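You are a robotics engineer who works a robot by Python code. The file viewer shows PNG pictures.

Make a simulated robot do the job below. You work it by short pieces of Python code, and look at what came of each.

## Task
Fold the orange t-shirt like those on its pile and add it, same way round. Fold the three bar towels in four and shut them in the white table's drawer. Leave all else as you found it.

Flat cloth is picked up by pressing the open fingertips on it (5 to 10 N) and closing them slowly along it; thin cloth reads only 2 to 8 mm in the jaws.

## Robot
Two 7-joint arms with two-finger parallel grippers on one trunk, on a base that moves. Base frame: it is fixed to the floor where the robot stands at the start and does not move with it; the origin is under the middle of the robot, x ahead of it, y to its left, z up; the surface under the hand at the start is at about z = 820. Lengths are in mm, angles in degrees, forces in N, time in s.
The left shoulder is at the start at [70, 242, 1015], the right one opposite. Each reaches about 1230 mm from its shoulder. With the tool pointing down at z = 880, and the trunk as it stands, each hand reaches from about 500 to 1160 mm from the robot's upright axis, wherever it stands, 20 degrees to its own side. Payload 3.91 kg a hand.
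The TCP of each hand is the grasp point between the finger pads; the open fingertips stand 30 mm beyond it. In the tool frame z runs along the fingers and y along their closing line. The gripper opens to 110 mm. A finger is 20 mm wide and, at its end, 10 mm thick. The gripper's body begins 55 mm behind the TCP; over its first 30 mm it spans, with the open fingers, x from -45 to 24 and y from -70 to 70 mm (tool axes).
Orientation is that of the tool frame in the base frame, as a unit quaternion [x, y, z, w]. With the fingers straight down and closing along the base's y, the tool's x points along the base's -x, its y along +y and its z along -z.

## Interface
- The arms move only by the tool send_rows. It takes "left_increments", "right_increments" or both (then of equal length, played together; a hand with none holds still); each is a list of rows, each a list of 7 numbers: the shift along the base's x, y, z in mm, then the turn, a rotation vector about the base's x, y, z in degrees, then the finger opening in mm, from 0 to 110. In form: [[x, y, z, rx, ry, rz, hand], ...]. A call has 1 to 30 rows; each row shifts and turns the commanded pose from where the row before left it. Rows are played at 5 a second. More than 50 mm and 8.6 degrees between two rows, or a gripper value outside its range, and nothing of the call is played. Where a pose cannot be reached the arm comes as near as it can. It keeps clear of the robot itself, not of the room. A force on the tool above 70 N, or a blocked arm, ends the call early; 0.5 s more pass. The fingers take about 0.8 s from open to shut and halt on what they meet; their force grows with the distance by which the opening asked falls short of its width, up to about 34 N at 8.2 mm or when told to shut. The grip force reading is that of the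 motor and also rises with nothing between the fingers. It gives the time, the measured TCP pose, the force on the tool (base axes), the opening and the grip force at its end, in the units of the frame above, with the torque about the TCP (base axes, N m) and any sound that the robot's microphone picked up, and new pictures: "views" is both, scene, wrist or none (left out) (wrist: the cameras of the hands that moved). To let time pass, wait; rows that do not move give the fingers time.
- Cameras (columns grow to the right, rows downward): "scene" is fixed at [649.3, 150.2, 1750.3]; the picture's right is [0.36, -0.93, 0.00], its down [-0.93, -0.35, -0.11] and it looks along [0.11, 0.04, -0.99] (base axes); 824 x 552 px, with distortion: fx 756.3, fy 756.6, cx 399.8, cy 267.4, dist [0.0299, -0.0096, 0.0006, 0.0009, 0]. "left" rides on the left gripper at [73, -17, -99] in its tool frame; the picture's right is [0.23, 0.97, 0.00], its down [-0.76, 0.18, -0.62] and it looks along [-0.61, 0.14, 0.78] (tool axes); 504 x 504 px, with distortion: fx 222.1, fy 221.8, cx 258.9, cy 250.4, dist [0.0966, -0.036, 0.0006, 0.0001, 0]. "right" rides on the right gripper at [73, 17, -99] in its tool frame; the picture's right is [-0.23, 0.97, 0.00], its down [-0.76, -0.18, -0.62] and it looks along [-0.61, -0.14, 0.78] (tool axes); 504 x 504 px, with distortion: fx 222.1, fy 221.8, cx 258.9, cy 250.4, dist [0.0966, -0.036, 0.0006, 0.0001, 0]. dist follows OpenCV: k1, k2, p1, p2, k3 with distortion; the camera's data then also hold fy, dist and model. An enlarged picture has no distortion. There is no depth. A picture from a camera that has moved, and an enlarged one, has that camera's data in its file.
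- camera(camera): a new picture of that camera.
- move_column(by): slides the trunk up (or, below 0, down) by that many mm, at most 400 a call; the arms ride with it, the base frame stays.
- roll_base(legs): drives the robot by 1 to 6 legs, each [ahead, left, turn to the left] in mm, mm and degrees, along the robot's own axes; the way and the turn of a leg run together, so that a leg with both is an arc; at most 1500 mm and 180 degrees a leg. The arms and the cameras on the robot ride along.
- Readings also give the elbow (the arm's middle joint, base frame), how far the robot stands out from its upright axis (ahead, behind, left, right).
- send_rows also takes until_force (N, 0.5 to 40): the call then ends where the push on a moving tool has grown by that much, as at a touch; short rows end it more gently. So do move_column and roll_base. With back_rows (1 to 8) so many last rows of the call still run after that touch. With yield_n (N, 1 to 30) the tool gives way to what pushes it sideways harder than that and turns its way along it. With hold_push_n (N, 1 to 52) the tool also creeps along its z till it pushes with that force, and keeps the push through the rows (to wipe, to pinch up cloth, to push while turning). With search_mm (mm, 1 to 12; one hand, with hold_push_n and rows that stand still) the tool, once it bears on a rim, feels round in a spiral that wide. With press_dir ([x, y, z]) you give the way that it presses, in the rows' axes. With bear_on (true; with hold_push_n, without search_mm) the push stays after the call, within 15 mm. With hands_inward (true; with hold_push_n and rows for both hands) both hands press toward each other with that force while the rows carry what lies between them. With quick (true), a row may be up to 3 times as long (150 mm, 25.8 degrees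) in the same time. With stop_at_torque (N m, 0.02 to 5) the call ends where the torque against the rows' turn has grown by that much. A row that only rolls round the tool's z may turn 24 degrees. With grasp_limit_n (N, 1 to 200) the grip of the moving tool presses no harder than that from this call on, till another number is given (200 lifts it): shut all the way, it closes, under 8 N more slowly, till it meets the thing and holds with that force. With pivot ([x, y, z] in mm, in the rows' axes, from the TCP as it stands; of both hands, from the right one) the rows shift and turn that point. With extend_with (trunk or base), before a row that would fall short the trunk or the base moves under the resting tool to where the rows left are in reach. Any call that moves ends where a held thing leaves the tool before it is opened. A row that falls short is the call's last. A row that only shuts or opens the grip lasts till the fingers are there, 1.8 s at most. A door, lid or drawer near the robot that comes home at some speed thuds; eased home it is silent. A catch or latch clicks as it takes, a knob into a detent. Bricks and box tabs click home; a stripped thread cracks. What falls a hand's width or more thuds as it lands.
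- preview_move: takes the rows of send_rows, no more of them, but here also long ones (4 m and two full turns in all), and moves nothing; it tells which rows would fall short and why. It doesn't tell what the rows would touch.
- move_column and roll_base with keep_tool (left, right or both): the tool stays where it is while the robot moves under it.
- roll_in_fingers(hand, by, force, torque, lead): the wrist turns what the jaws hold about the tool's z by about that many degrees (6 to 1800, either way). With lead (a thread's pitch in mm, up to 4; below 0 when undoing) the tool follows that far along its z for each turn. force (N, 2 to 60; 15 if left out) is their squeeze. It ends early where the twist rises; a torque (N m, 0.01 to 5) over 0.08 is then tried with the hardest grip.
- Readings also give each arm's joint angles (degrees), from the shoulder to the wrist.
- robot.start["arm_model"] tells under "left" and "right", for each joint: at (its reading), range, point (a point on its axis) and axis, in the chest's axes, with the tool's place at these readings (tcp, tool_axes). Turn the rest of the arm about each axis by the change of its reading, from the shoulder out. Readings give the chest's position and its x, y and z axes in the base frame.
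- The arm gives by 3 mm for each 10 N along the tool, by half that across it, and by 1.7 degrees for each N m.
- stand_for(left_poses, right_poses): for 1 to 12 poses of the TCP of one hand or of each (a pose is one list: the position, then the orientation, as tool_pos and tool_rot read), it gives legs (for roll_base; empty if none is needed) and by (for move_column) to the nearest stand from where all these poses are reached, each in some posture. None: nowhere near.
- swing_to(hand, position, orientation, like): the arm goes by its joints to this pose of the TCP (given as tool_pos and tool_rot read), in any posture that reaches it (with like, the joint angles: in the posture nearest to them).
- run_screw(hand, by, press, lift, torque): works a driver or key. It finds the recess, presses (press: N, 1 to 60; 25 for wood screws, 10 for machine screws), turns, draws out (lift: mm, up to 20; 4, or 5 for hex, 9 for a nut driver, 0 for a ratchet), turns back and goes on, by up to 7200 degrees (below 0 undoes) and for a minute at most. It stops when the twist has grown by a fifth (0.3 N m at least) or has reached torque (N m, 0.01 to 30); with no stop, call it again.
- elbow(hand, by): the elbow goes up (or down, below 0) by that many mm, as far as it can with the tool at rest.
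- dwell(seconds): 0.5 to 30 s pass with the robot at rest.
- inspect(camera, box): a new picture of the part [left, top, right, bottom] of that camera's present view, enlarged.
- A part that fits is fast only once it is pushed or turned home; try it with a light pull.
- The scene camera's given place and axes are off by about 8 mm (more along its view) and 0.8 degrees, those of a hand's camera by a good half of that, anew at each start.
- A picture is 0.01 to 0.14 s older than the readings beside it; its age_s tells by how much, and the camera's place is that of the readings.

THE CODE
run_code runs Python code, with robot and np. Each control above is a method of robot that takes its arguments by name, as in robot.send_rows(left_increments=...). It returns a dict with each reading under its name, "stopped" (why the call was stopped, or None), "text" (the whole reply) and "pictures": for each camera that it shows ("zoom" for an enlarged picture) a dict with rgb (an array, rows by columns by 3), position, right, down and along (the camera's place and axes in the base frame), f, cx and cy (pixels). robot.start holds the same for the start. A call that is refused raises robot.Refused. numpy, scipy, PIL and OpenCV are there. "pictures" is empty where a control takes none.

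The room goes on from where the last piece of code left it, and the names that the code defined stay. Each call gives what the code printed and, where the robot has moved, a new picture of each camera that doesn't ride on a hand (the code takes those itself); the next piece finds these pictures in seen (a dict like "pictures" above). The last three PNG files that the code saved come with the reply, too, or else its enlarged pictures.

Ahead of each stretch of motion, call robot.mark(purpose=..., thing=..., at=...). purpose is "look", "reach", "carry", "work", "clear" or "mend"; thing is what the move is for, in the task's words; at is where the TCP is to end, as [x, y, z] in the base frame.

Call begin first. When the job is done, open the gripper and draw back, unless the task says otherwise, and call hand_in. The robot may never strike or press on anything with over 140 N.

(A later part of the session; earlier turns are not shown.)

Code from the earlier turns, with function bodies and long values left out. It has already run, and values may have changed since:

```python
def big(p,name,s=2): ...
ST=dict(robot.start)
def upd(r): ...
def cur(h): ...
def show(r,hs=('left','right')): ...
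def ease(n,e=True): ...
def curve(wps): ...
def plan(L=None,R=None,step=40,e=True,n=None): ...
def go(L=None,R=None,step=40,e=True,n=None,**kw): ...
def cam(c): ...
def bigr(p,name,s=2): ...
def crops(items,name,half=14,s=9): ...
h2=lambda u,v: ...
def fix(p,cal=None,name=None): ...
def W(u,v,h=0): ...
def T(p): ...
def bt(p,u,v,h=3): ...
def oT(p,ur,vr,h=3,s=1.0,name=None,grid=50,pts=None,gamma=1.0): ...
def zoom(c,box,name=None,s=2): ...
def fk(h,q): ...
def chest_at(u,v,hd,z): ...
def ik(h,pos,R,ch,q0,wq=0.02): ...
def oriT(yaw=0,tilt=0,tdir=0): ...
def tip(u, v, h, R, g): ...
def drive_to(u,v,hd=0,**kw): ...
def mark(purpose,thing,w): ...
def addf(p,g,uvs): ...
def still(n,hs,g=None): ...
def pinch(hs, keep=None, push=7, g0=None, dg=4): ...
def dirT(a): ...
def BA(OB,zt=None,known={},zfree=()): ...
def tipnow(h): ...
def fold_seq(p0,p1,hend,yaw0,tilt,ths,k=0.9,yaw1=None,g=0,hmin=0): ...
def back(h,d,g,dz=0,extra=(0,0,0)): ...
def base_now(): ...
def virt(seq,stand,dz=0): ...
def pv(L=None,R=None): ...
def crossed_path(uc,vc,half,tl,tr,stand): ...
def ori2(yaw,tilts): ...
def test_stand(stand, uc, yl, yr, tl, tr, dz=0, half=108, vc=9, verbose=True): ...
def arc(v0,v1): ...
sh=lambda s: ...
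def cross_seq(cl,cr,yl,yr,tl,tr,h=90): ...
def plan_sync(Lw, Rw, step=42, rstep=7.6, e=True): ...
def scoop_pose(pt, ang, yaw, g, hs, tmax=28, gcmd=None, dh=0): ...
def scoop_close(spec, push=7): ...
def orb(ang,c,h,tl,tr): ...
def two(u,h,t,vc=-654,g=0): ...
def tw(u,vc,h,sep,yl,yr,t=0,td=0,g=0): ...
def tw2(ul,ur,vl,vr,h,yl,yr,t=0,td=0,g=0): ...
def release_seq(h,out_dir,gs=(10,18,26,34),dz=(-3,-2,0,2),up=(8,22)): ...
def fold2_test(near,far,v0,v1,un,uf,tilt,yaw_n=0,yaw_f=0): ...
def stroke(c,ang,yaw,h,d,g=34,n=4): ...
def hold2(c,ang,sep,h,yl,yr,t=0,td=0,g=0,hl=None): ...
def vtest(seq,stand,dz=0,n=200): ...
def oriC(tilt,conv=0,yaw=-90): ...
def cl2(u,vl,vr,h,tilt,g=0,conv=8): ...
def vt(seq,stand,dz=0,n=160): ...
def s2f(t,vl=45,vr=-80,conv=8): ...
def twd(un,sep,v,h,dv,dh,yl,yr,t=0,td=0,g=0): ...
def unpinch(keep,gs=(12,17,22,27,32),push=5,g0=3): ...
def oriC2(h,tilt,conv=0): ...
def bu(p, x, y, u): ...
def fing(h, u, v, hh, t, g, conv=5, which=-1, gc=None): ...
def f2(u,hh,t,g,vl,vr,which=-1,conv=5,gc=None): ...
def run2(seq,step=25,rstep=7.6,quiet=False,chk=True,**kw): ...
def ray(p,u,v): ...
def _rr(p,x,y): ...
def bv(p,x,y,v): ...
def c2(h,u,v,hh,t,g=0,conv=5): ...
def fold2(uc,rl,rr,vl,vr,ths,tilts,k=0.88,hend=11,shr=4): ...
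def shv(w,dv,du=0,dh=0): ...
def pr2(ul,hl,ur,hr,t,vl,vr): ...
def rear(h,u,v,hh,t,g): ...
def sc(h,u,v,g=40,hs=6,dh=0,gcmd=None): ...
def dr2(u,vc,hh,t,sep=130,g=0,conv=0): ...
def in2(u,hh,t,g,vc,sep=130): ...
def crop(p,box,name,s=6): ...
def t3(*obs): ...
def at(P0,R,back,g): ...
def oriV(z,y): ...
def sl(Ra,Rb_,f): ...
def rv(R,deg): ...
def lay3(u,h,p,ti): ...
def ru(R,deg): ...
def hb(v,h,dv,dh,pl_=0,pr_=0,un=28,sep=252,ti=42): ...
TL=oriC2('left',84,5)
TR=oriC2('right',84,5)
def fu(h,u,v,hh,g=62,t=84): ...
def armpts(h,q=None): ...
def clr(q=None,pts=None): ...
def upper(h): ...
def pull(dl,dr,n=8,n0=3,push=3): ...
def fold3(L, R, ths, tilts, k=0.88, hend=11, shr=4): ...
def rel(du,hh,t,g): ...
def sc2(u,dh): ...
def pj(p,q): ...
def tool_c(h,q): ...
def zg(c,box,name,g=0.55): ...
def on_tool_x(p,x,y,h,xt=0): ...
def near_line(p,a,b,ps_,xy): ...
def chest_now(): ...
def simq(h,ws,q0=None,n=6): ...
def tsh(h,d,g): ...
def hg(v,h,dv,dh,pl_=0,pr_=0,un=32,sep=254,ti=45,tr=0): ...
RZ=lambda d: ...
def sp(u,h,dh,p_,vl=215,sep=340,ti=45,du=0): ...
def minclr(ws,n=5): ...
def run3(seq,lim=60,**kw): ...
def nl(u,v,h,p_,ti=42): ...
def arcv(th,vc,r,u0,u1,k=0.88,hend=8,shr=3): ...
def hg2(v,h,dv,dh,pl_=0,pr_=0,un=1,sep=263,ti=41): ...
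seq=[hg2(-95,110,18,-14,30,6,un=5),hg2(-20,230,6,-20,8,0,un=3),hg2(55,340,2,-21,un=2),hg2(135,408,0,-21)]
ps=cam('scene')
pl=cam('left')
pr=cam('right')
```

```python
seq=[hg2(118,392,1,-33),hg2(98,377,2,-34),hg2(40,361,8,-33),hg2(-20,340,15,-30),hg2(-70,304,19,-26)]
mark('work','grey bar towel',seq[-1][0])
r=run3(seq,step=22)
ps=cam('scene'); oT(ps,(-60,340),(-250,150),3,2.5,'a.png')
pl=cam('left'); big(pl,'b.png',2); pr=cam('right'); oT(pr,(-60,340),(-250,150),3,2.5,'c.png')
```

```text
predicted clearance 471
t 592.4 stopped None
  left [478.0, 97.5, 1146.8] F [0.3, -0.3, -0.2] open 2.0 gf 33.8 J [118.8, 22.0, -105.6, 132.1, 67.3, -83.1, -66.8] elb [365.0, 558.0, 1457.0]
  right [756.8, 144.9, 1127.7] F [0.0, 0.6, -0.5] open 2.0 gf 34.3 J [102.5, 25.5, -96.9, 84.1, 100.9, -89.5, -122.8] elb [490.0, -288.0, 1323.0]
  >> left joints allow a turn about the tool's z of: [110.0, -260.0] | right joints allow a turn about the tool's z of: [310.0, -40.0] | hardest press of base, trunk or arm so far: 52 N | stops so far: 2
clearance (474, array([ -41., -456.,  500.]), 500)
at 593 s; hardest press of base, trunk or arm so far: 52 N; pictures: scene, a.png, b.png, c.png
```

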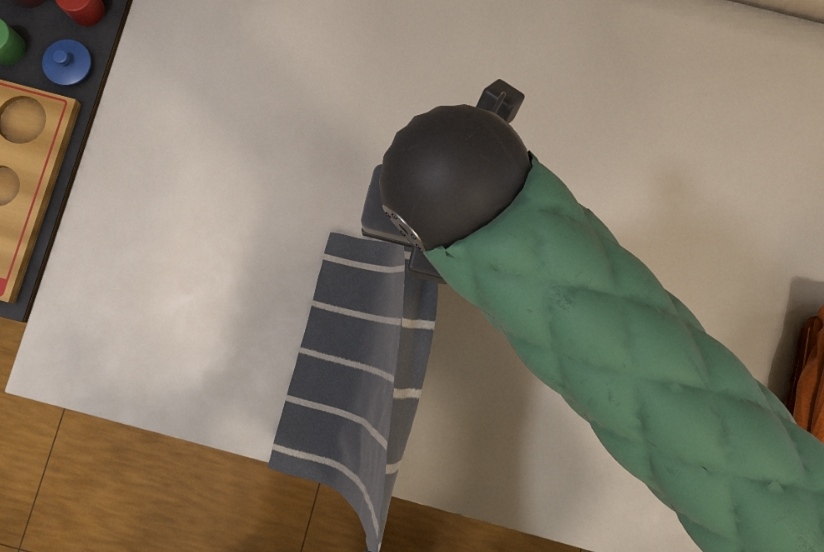

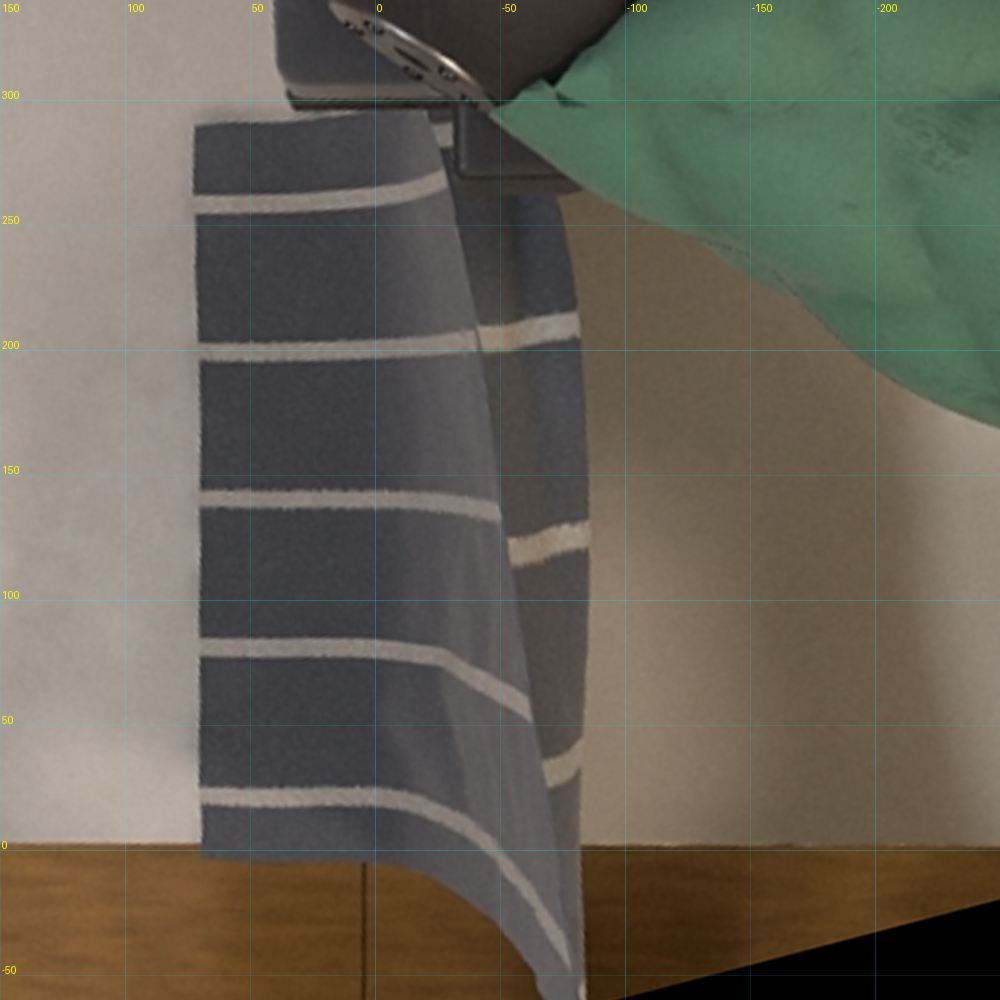

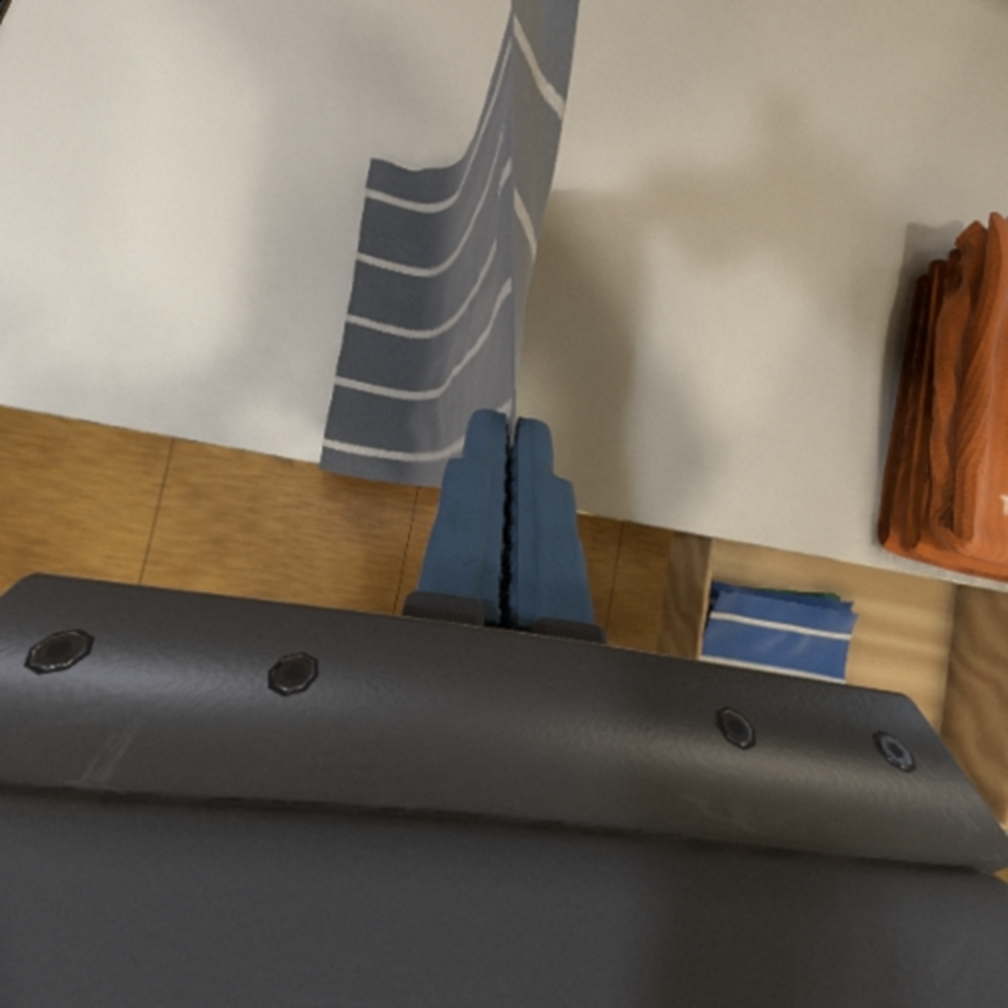

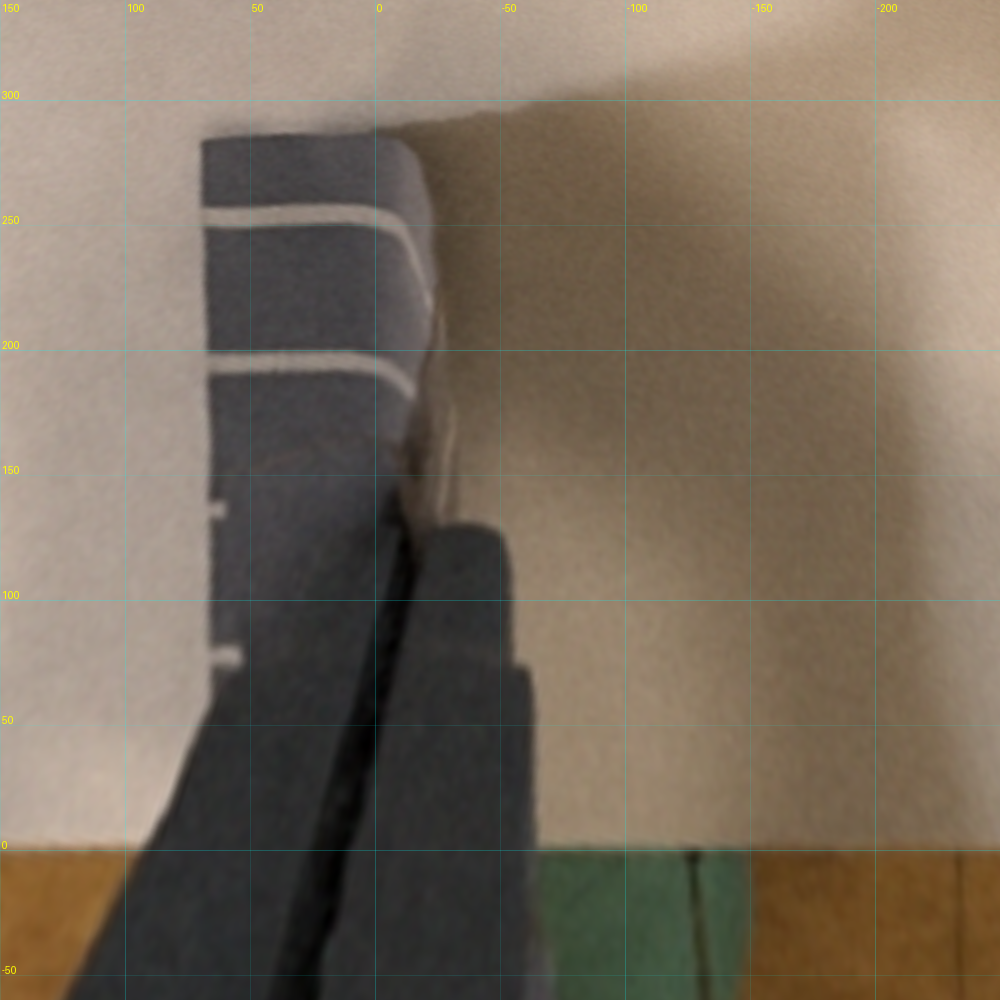

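```python
seq=[hg2(-148,236,19,-25,un=8),hg2(-199,167,19,-24,un=11),hg2(-120,164,0,-31,-14,un=11),hg2(-35,126,-18,-24,-32,un=11),hg2(17,74,-28,-12,-46,un=11),hg2(40,32,-31,-3,-55,un=11)]
r=run3(seq,step=24); print(tipnow('left'),tipnow('right'))
ps=cam('scene'); oT(ps,(-60,340),(-250,150),3,2.5,'a.png')
pl=cam('left'); big(pl,'b.png',2); pr=cam('right'); oT(pr,(150,330),(-150,120),3,4,'c.png')
```

```text
predicted clearance 324
t 598.8 stopped None
  left [475.8, 224.7, 864.4] F [-0.2, -0.3, -0.2] open 2.0 gf 33.9 J [75.0, 53.2, -111.1, 133.3, -10.1, -41.1, -28.6] elb [221.0, 787.0, 1115.0]
  right [761.9, 204.9, 878.2] F [0.1, 0.4, -0.1] open 2.0 gf 34.1 J [88.2, 18.7, -102.9, 77.9, 90.7, -75.9, -121.7] elb [514.0, -224.0, 1194.0]
  >> left joints allow a turn about the tool's z of: [180.0, -320.0] | right joints allow a turn about the tool's z of: [290.0, -40.0] | hardest press of base, trunk or arm so far: 52 N | stops so far: 2
clearance (328, array([  78., -301.,  343.]), 373)
[11.8 39.3 31.2] [274.9   9.1  28.2]
at 599 s; hardest press of base, trunk or arm so far: 52 N; pictures: scene, a.png, b.png, c.png
```

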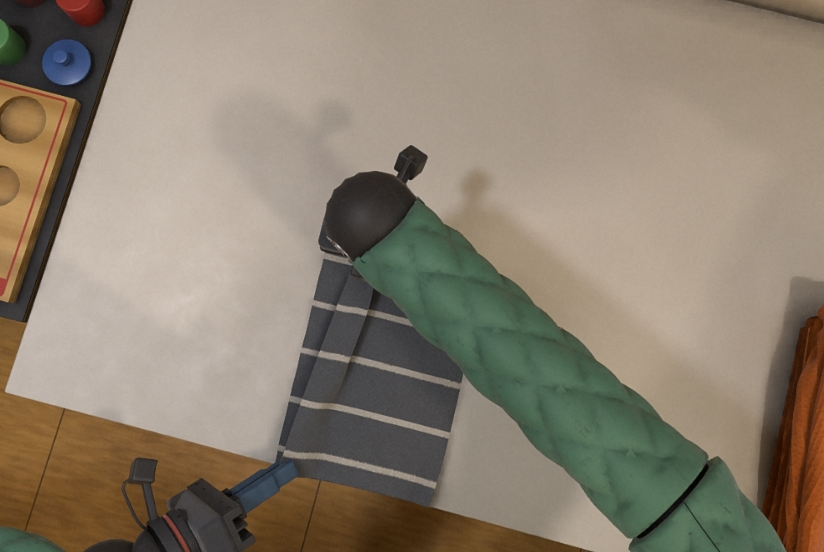

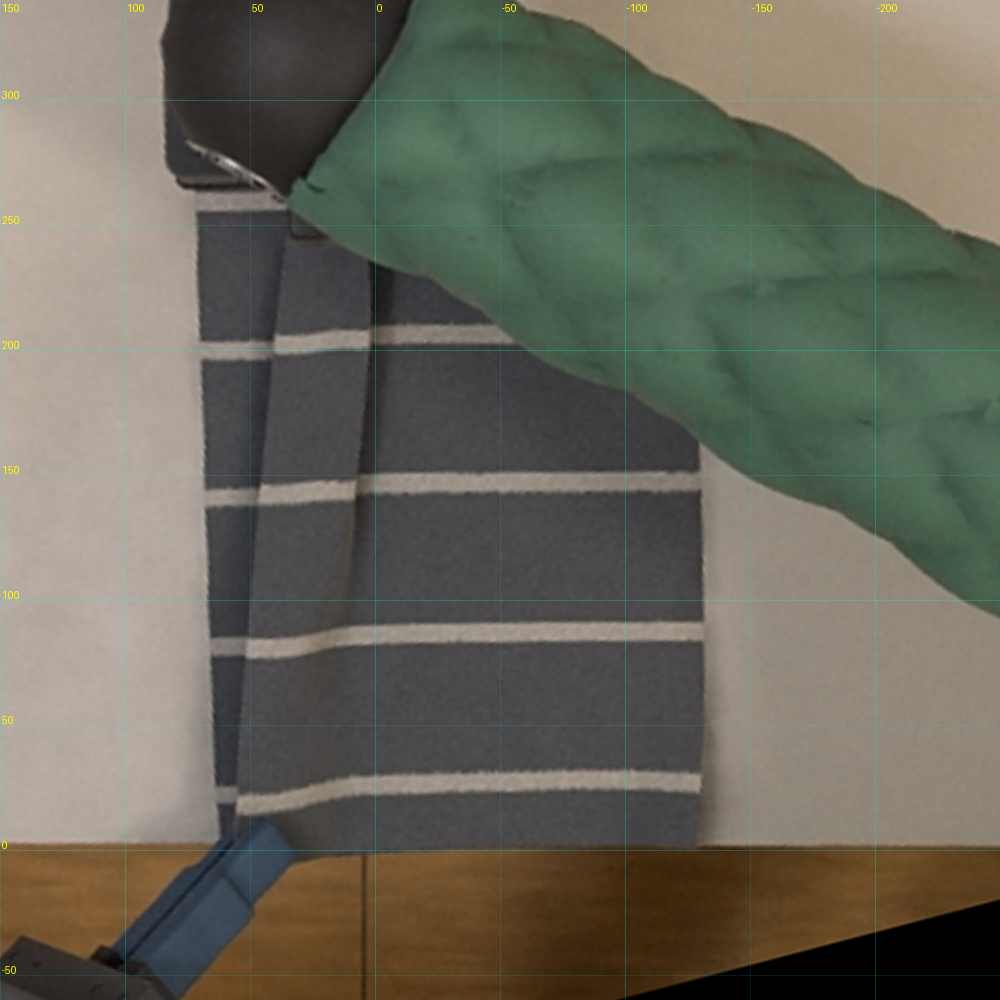

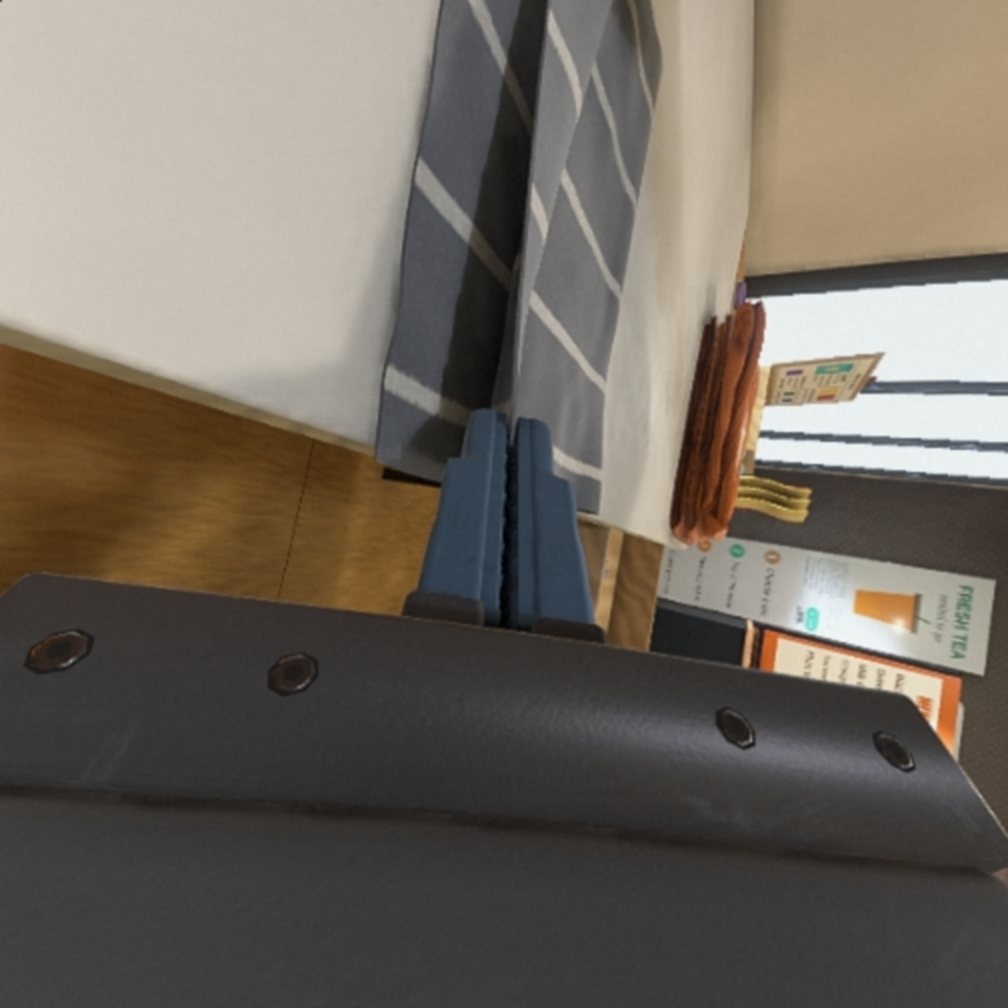

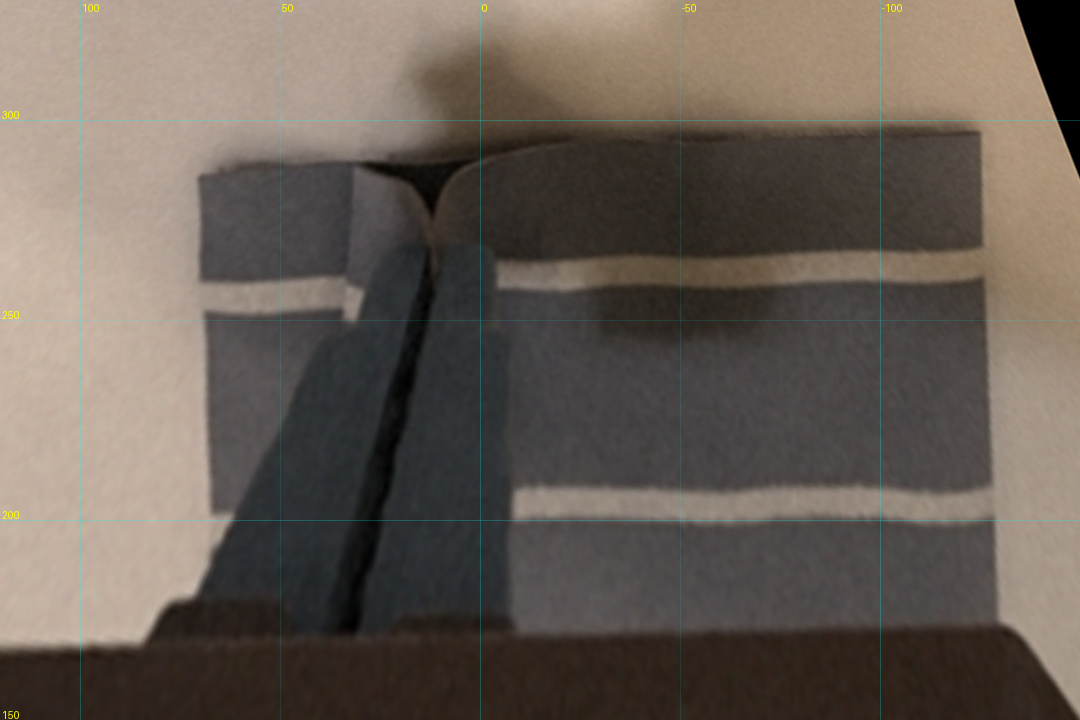

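```python
r=run3([hg2(47,18,-28,-11,-55,un=11.5,sep=262)],step=10,quiet=True)
r=upd(robot.send_rows(**still(5,['right']),hold_push_n=5)); print(ST['right_force'],tipnow('right'))
ps=cam('scene'); oT(ps,(-60,340),(-250,150),3,2.5,'a.png')
pr=cam('right'); oT(pr,(180,330),(-80,120),3,5,'b.png')
```

```text
predicted clearance 311
clearance (317, array([  74., -293.,  331.]), 361)
[-0.3, -0.5, 5.0] [273.1  19.4  11.1]
at 602 s; hardest press of base, trunk or arm so far: 52 N; pictures: scene, a.png, b.png
```

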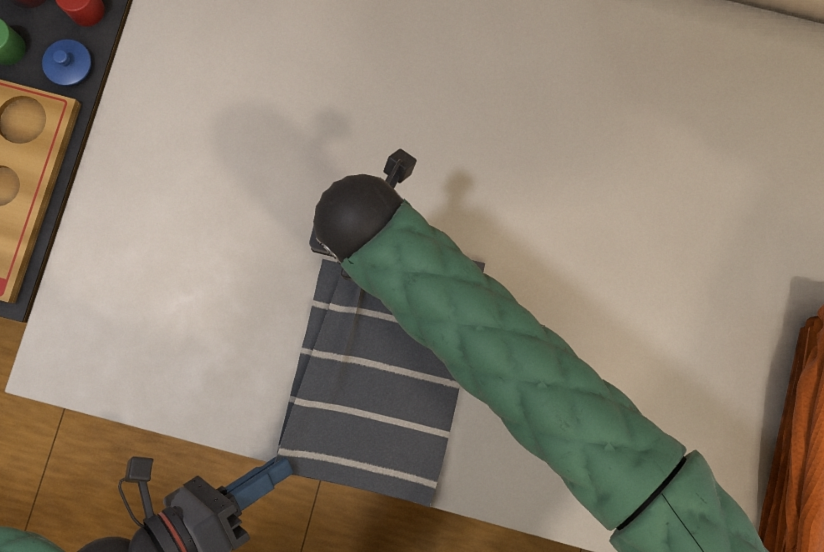

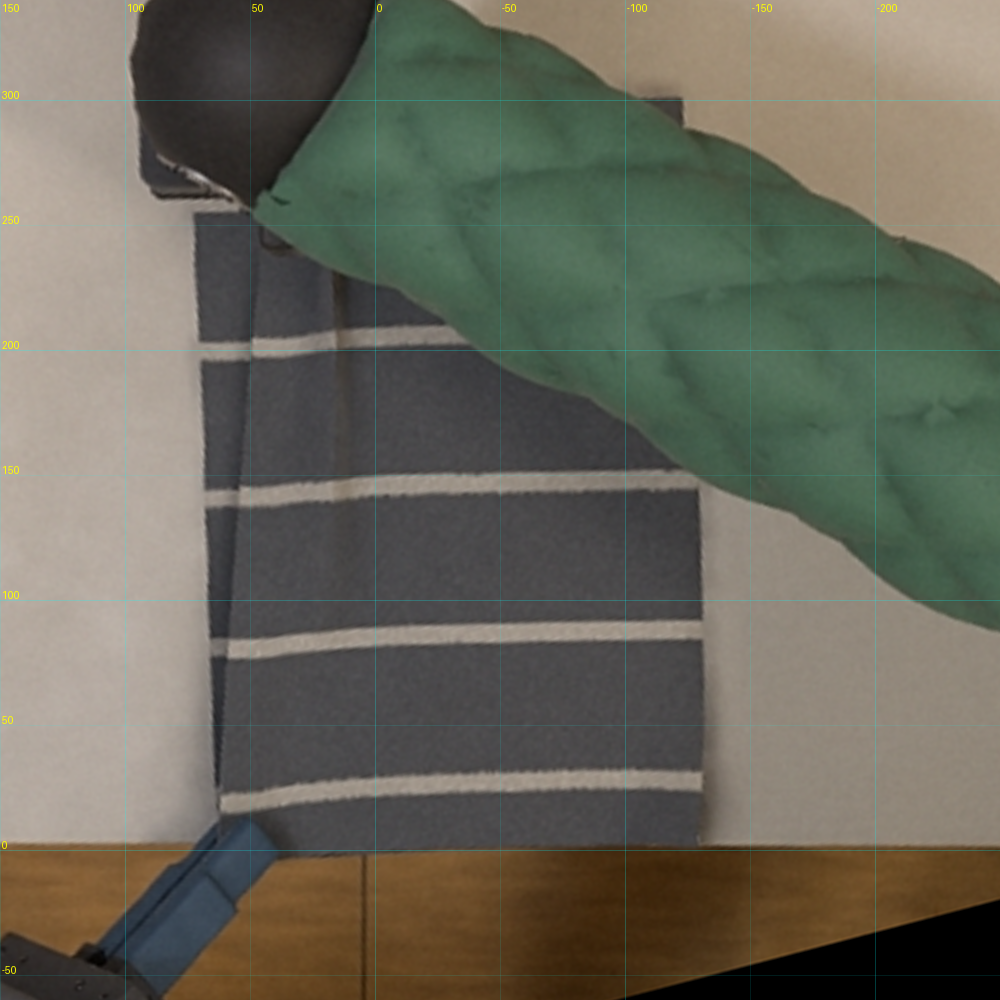

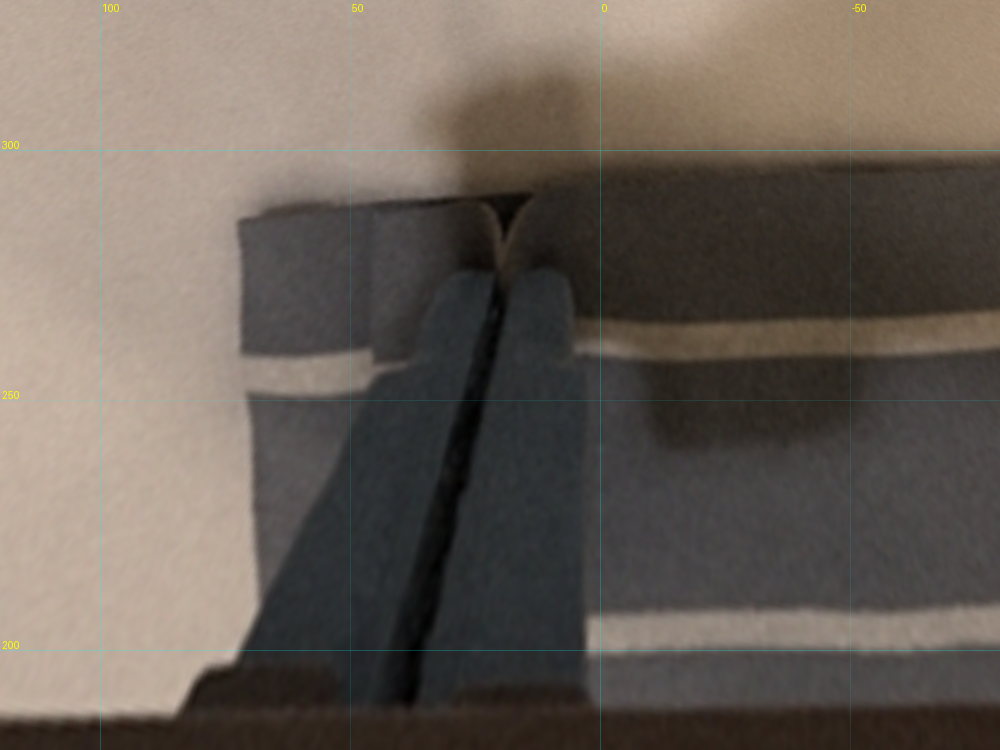

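```python
mark('clear','grey bar towel',W(273,33,33))
r=unpinch({'right':dirT(-90)},gs=(12,13,13,13)); print(ST['right_force'],tipnow('right'),ST['right_opening'])
pr=cam('right'); oT(pr,(180,330),(-80,120),3,5,'b.png')
```

```text
[0.8, 1.0, 1.5] [272.5  24.    3. ] 12.9
at 603 s; hardest press of base, trunk or arm so far: 52 N; pictures: scene, b.png
```

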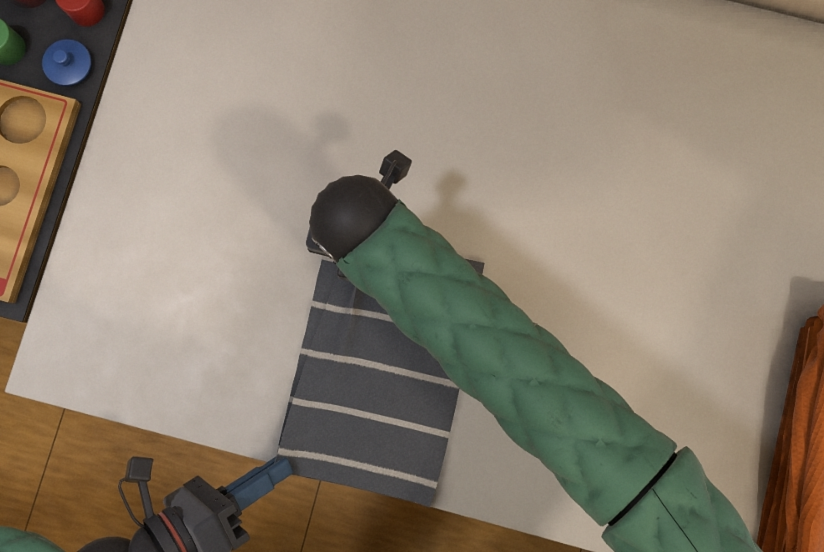

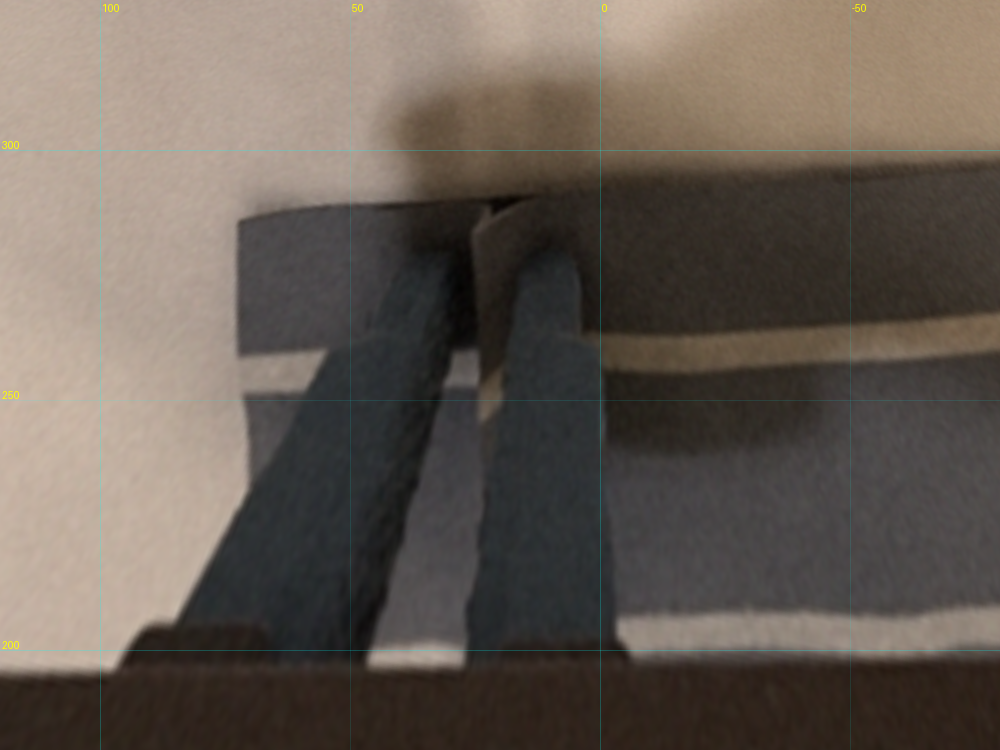

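```python
r=unpinch({'right':dirT(-90)},gs=(13,18,23,28,33),g0=13); print(ST['right_force'],tipnow('right'),ST['right_opening'])
pr=cam('right'); oT(pr,(180,330),(-80,120),3,5,'b.png',gamma=0.6); zk=zg('right',[150,140,330,320],'a.png',0.55)
```

```text
[0.4, -1.2, 5.5] [273.1  32.5   2.7] 33.1
at 605 s; hardest press of base, trunk or arm so far: 52 N; pictures: scene, b.png, a.png
```

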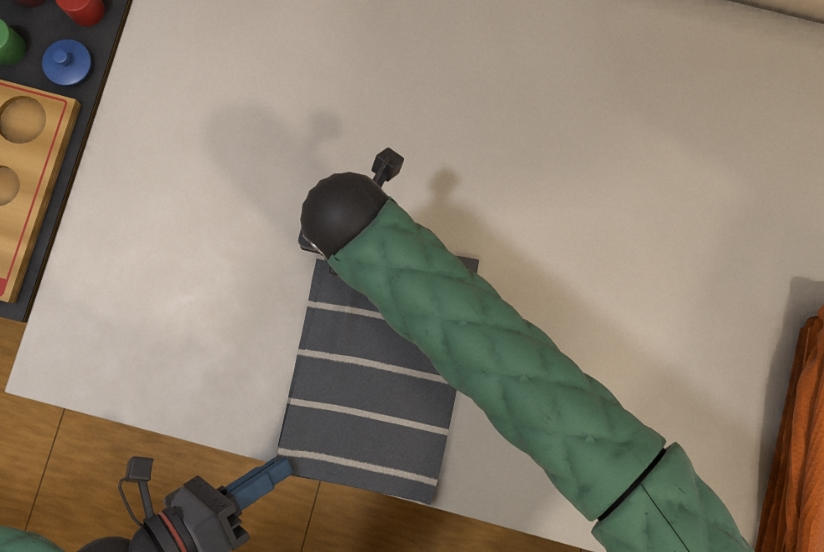

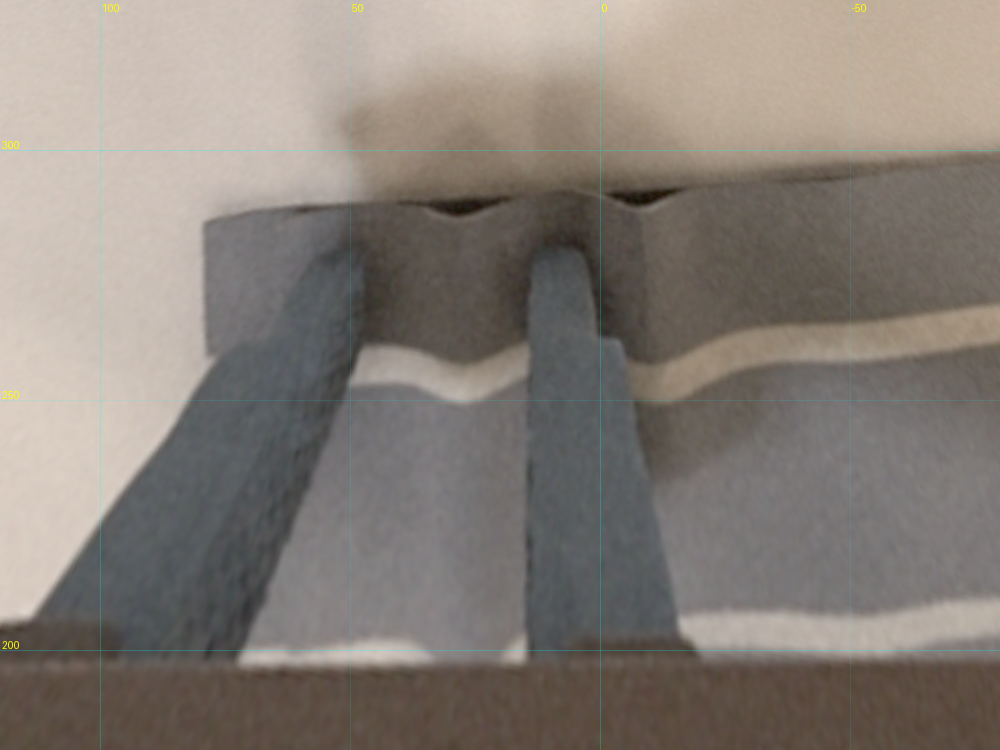

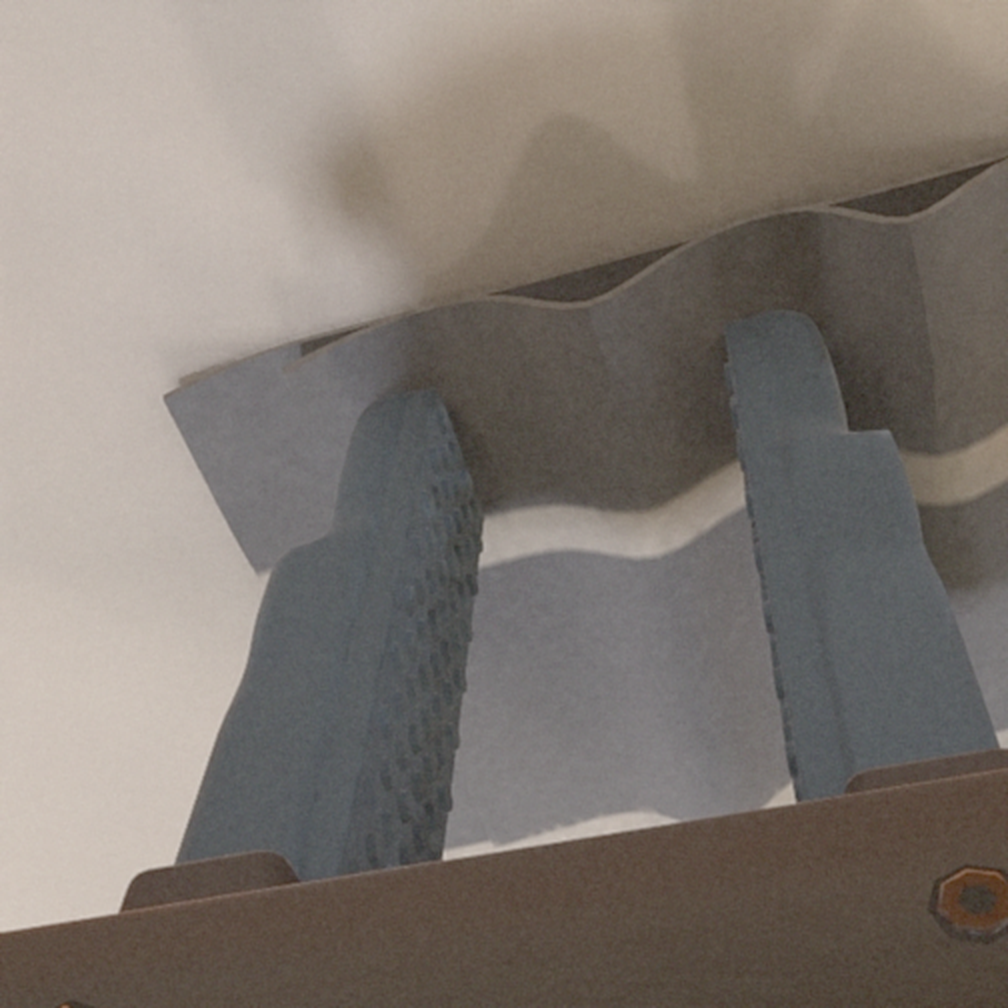

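```python
RL=cur('left')[1]; RR=cur('right')[1]
def tp(h): return tipnow(h)
s1=[(tip(11.5,47,21,RL,13),tip(273,33,12,RR,33)),(tip(-6,62,22,RL,14),tip(272,32,32,RR,35)),(tip(-28,79,25,RL,16),tip(255,20,65,sl(RR,TR,0.05),40))]
s2=[(tip(-45,78,26,sl(RL,TL,0.3),36),tip(170,-45,110,sl(RR,TR,0.3),50)),
    (tip(-42,60,12,sl(RL,TL,0.62),50),tip(60,-95,105,sl(RR,TR,0.58),56))]
s3=[(tip(-32,46,-2,sl(RL,TL,0.9),60),tip(-22,-110,48,sl(RR,TR,0.87),62)),(fu('left',-16,41,20),fu('right',-18,-110,22)),(fu('left',25,41,18),fu('right',25,-110,18)),(fu('left',38,41,8),fu('right',42,-110,8))]
q=simq('right',[x[1] for x in s1+s2+s3]); q=simq('left',[x[0] for x in s1+s2+s3])
```

```text
[  86.   15. -103.   74.   90.  -76. -122.] err 0.0 elb [  -6. -362.  354.] wr [273.  34. 232.] 313
   [  87.   16. -102.   75.   91.  -77. -121.] err 0.0 elb [  -6. -367.  365.] wr [272.  33. 252.] 325
   [  89.   20. -101.   83.   89.  -75. -115.] err 0.0 elb [ -16. -408.  382.] wr [243.   9. 284.] 339
   [ 88.  39. -98. 111.  68. -61. -81.] err 0.0 elb [ -92. -566.  379.] wr [  91. -106.  306.] 313
   [ 72.  53. -92. 134.  23. -61. -41.] err 0.0 elb [-194. -660.  287.] wr [ -94. -172.  242.] 227
   [ 47.  51. -91. 139. -29. -76.  -9.] err 0.0 elb [-268. -654.  149.] wr [-229. -156.  106.] 86
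   [ 39.  47. -91. 131. -47. -82.   5.] err 0.0 elb [-288. -622.   87.] wr [-239. -129.   14.] 7
   [ 41.  46. -90. 127. -44. -78.   6.] err 0.0 elb [-272. -617.   94.] wr [-196. -129.   10.] 8
   [ 41.  45. -89. 125. -44. -77.   7.] err 0.0 elb [-268. -613.   94.] wr [-179. -129.    0.] 3
   [  73.   54. -110.  132.  -13.  -39.  -28.] err 0.0 elb [-210.  648.  283.] wr [-134.  183.  115.] 
   [  72.   56. -111.  134.  -15.  -39.  -28.] err 0.0 elb [-228.  663.  285.] wr [-151.  198.  116.] 
   [  71.   59. -111.  136.  -16.  -39.  -28.] err 0.0 elb [-252.  679.  289.] wr [-173.  215.  119.] 
   [  60.   58. -106.  138.  -30.  -54.  -15.] err 0.0 elb [-265.  669.  230.] wr [-222.  190.   93.] 
   [  51.   50. -101.  136.  -39.  -71.   -5.] err 0.0 elb [-252.  624.  157.] wr [-245.  134.   55.] 
   [ 45.  43. -98. 132. -44. -83.   2.] err 0.0 elb [-246.  576.   97.] wr [-248.   80.   25.] 
   [ 43.  41. -96. 129. -45. -87.   5.] err 0.0 elb [-243.  556.   79.] wr [-237.   60.   12.] 
   [ 45.  40. -94. 125. -42. -83.   6.] err 0.0 elb [-230.  553.   88.] wr [-196.   60.   10.] 
   [ 45.  40. -94. 123. -42. -82.   7.] err 0.0 elb [-228.  551.   88.] wr [-183.   60.    0.]
at 605 s; hardest press of base, trunk or arm so far: 52 N; pictures: none, as the robot has not moved
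```

```python
mark('clear','grey bar towel',s2[-1][1])
r=run3(s1,step=14,quiet=True)
mark('reach','grey bar towel',s3[-1][1])
r=run3(s2,step=32,quiet=True)
r=upd(robot.elbow(hand='right',by=120)); show(r,['right']); print(clr(),'predicted',minclr([x[1] for x in s3]))
ps=cam('scene'); oT(ps,(-60,340),(-250,150),3,2.5,'a.png')
```

```text
predicted clearance 309
clearance (342, array([  69., -309.,  360.]), 386)
predicted clearance 226
clearance (233, array([-118., -319.,  258.]), 297)
t 611.9 stopped None
  right [538.8, 67.3, 943.7] F [0.0, 0.5, 0.0] open 55.4 gf 0.0 J [95.2, 48.9, -117.3, 134.8, 19.1, -56.0, -22.9] elb [397.0, -485.0, 1236.0]
  >> hardest press of base, trunk or arm so far: 52 N | stops so far: 2
(252, array([ -62., -155.,  212.]), 414) predicted 42
at 612 s; hardest press of base, trunk or arm so far: 52 N; pictures: scene, a.png
```

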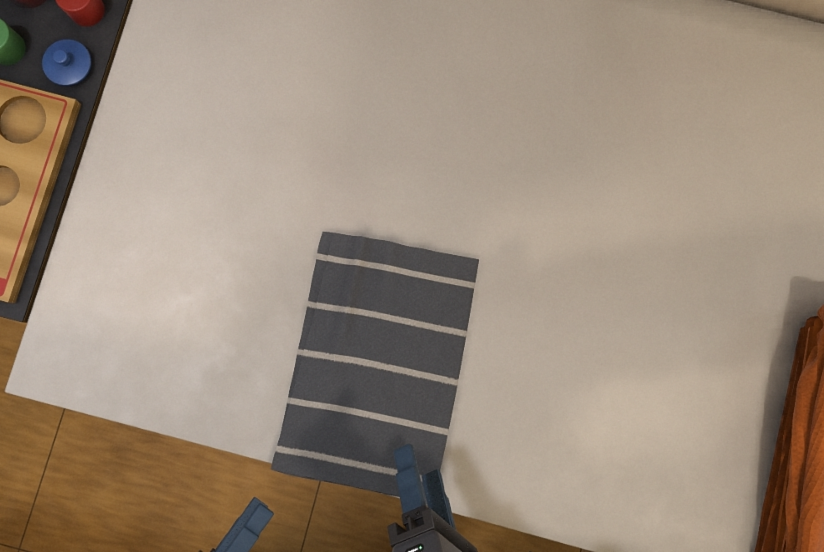

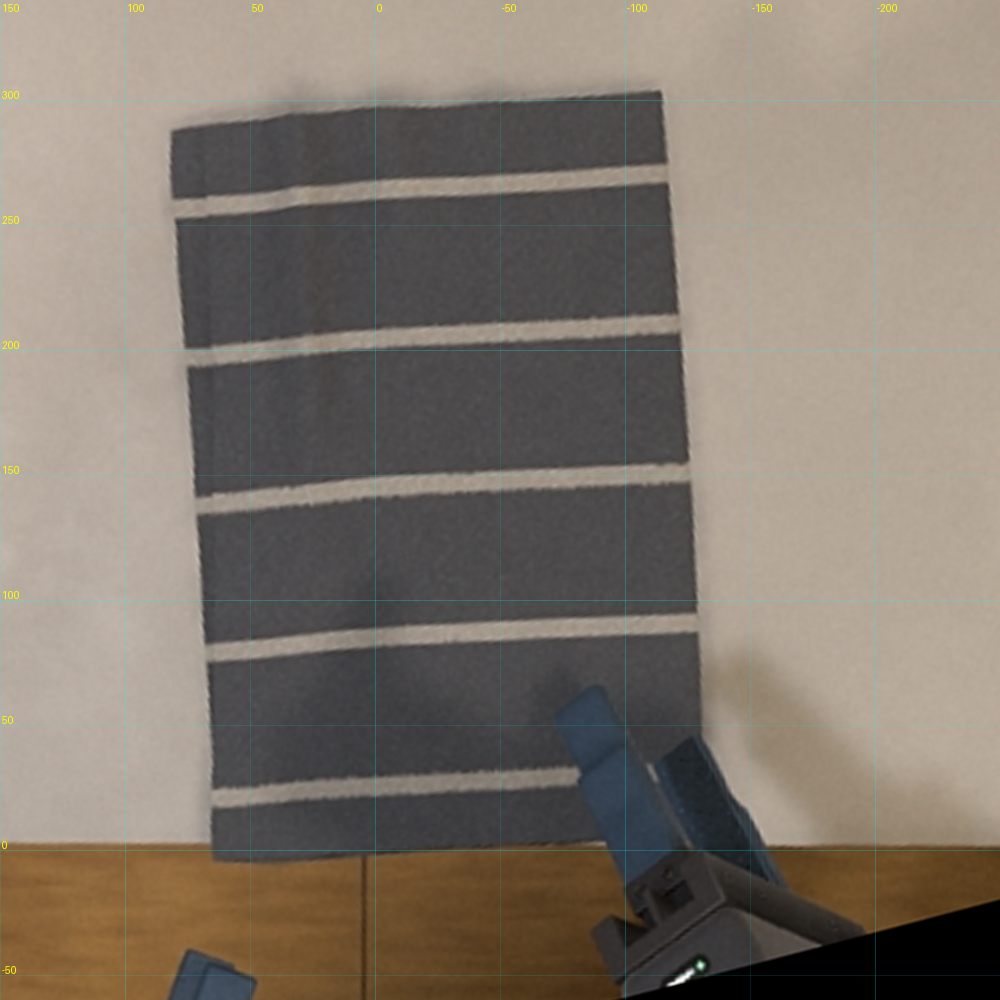

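```python
s3a=[(tip(-34,50,2,sl(RL,TL,0.85),60),tip(-22,-110,50,sl(RR,TR,0.85),62)),(fu('left',-16,43,22),fu('right',-18,-111,28))]
s3b=[(fu('left',22,43,17),fu('right',26,-112,18)),(fu('left',38,43,7),fu('right',46,-112,7))]
r=run3(s3a,lim=40,step=28,quiet=True); print(r['stopped'])
if not r['stopped']:
    r=run3(s3b,lim=32,step=22,quiet=True); print(r['stopped'])
    r=upd(robot.send_rows(**still(5,['left','right']),hold_push_n=3,press_dir=[0,0,-1])); show(r); print(clr(),upper('left'),upper('right'))
ps=cam('scene'); oT(ps,(-60,340),(-250,150),3,2.5,'a.png')
```

```text
predicted clearance 49
clearance (51, array([-212., -315.,   73.]), 178)
None
predicted clearance 41
clearance (42, array([-167., -314.,   63.]), 184)
None
t 617.3 stopped None
  left [489.8, 214.5, 795.9] F [-0.1, -0.1, 0.8] open 60.8 gf 0.3 J [45.2, 40.6, -94.3, 123.9, -42.6, -81.8, 7.1] elb [201.0, 696.0, 909.0]
  right [514.6, 55.7, 794.6] F [-0.1, 0.3, 0.3] open 61.2 gf 0.6 J [61.4, 42.7, -112.4, 124.5, -38.7, -87.2, 19.3] elb [375.0, -442.0, 1003.0]
  >> left joints allow a turn about the tool's z of: [220.0, -240.0] | right joints allow a turn about the tool's z of: [250.0, -220.0] | hardest press of base, trunk or arm so far: 52 N | stops so far: 2
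(39, array([-167., -314.,   60.]), 182) [38.1 43.5  3. ] [  46.5 -111.8    2. ]
at 617 s; hardest press of base, trunk or arm so far: 52 N; pictures: scene, a.png
```

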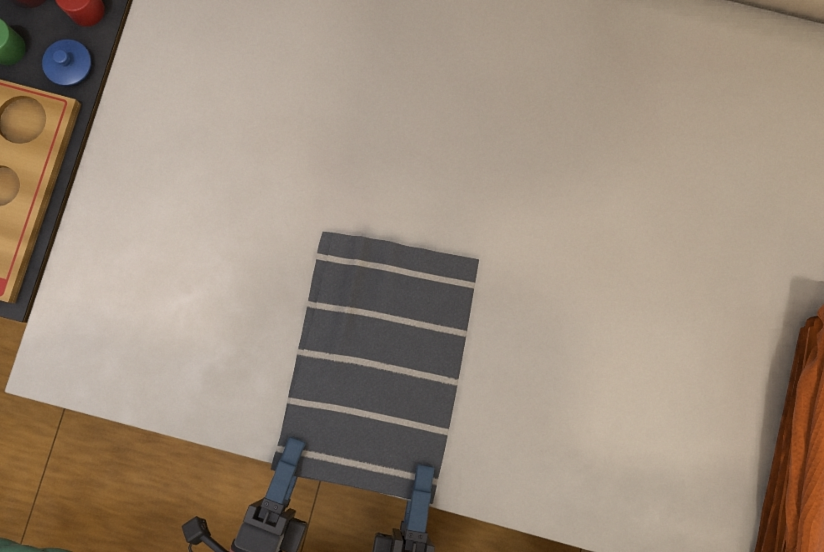

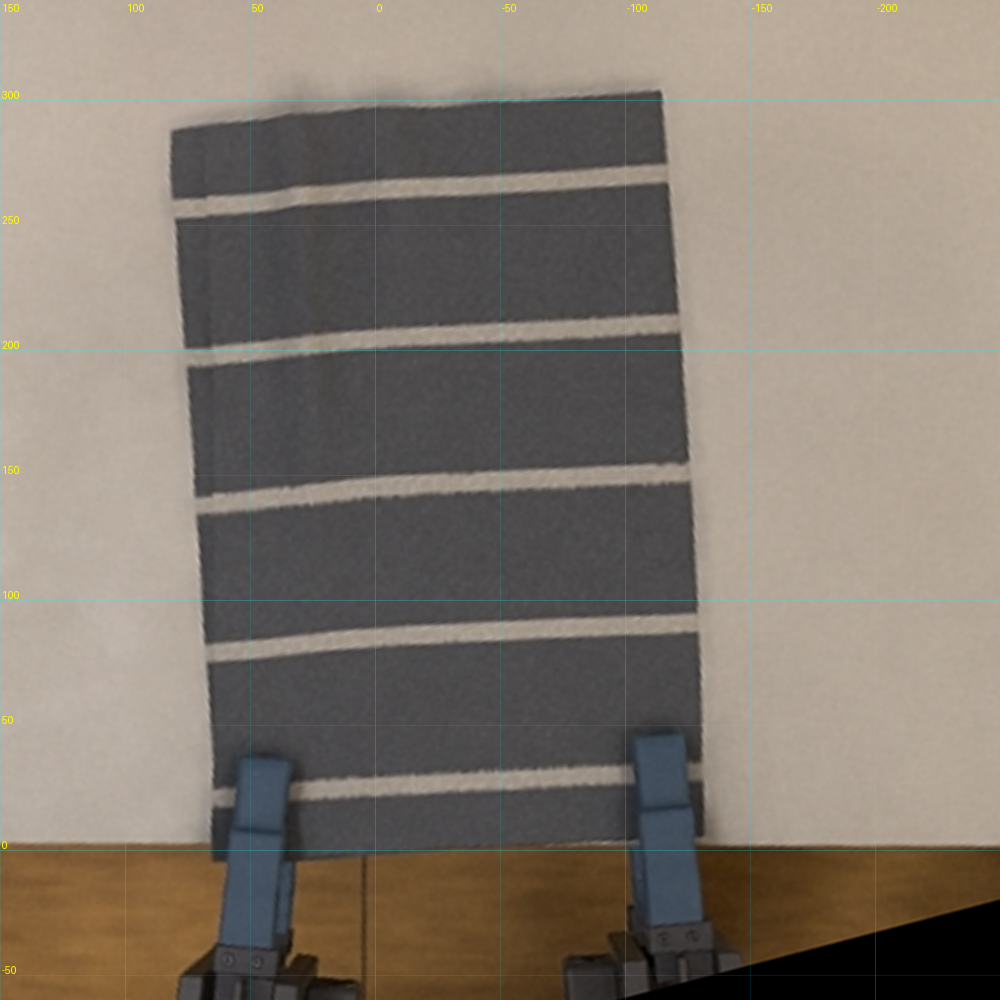

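```python
mark('work','grey bar towel',fu('left',22,43,3))
r=pull((-16,0),(-25,0),n=6,n0=2); show(r); print(clr(),upper('left'),upper('right'))
ps=cam('scene'); oT(ps,(-60,340),(-250,150),3,2.5,'a.png')
zr=zoom('right',[170,190,290,310],'b.png',2); zl=zoom('left',[230,200,350,320],'c.png',2)
```

```text
t 619.3 stopped None
  left [474.2, 213.0, 795.3] F [0.8, -0.9, 2.4] open 61.2 gf 1.3 J [44.2, 40.8, -94.6, 125.0, -43.8, -82.9, 6.6] elb [194.0, 697.0, 904.1]
  right [489.8, 52.7, 793.9] F [1.3, 0.5, 3.6] open 62.0 gf 2.2 J [59.7, 43.1, -112.7, 126.4, -40.7, -89.1, 18.4] elb [367.0, -446.0, 994.0]
  >> left joints allow a turn about the tool's z of: [220.0, -230.0] | right joints allow a turn about the tool's z of: [240.0, -210.0] | hardest press of base, trunk or arm so far: 52 N | stops so far: 2
(34, array([-186., -315.,   55.]), 173) [22.4 43.6  2.6] [  21.4 -112.2    1.8]
at 620 s; hardest press of base, trunk or arm so far: 52 N; pictures: scene, a.png, b.png, c.png
```

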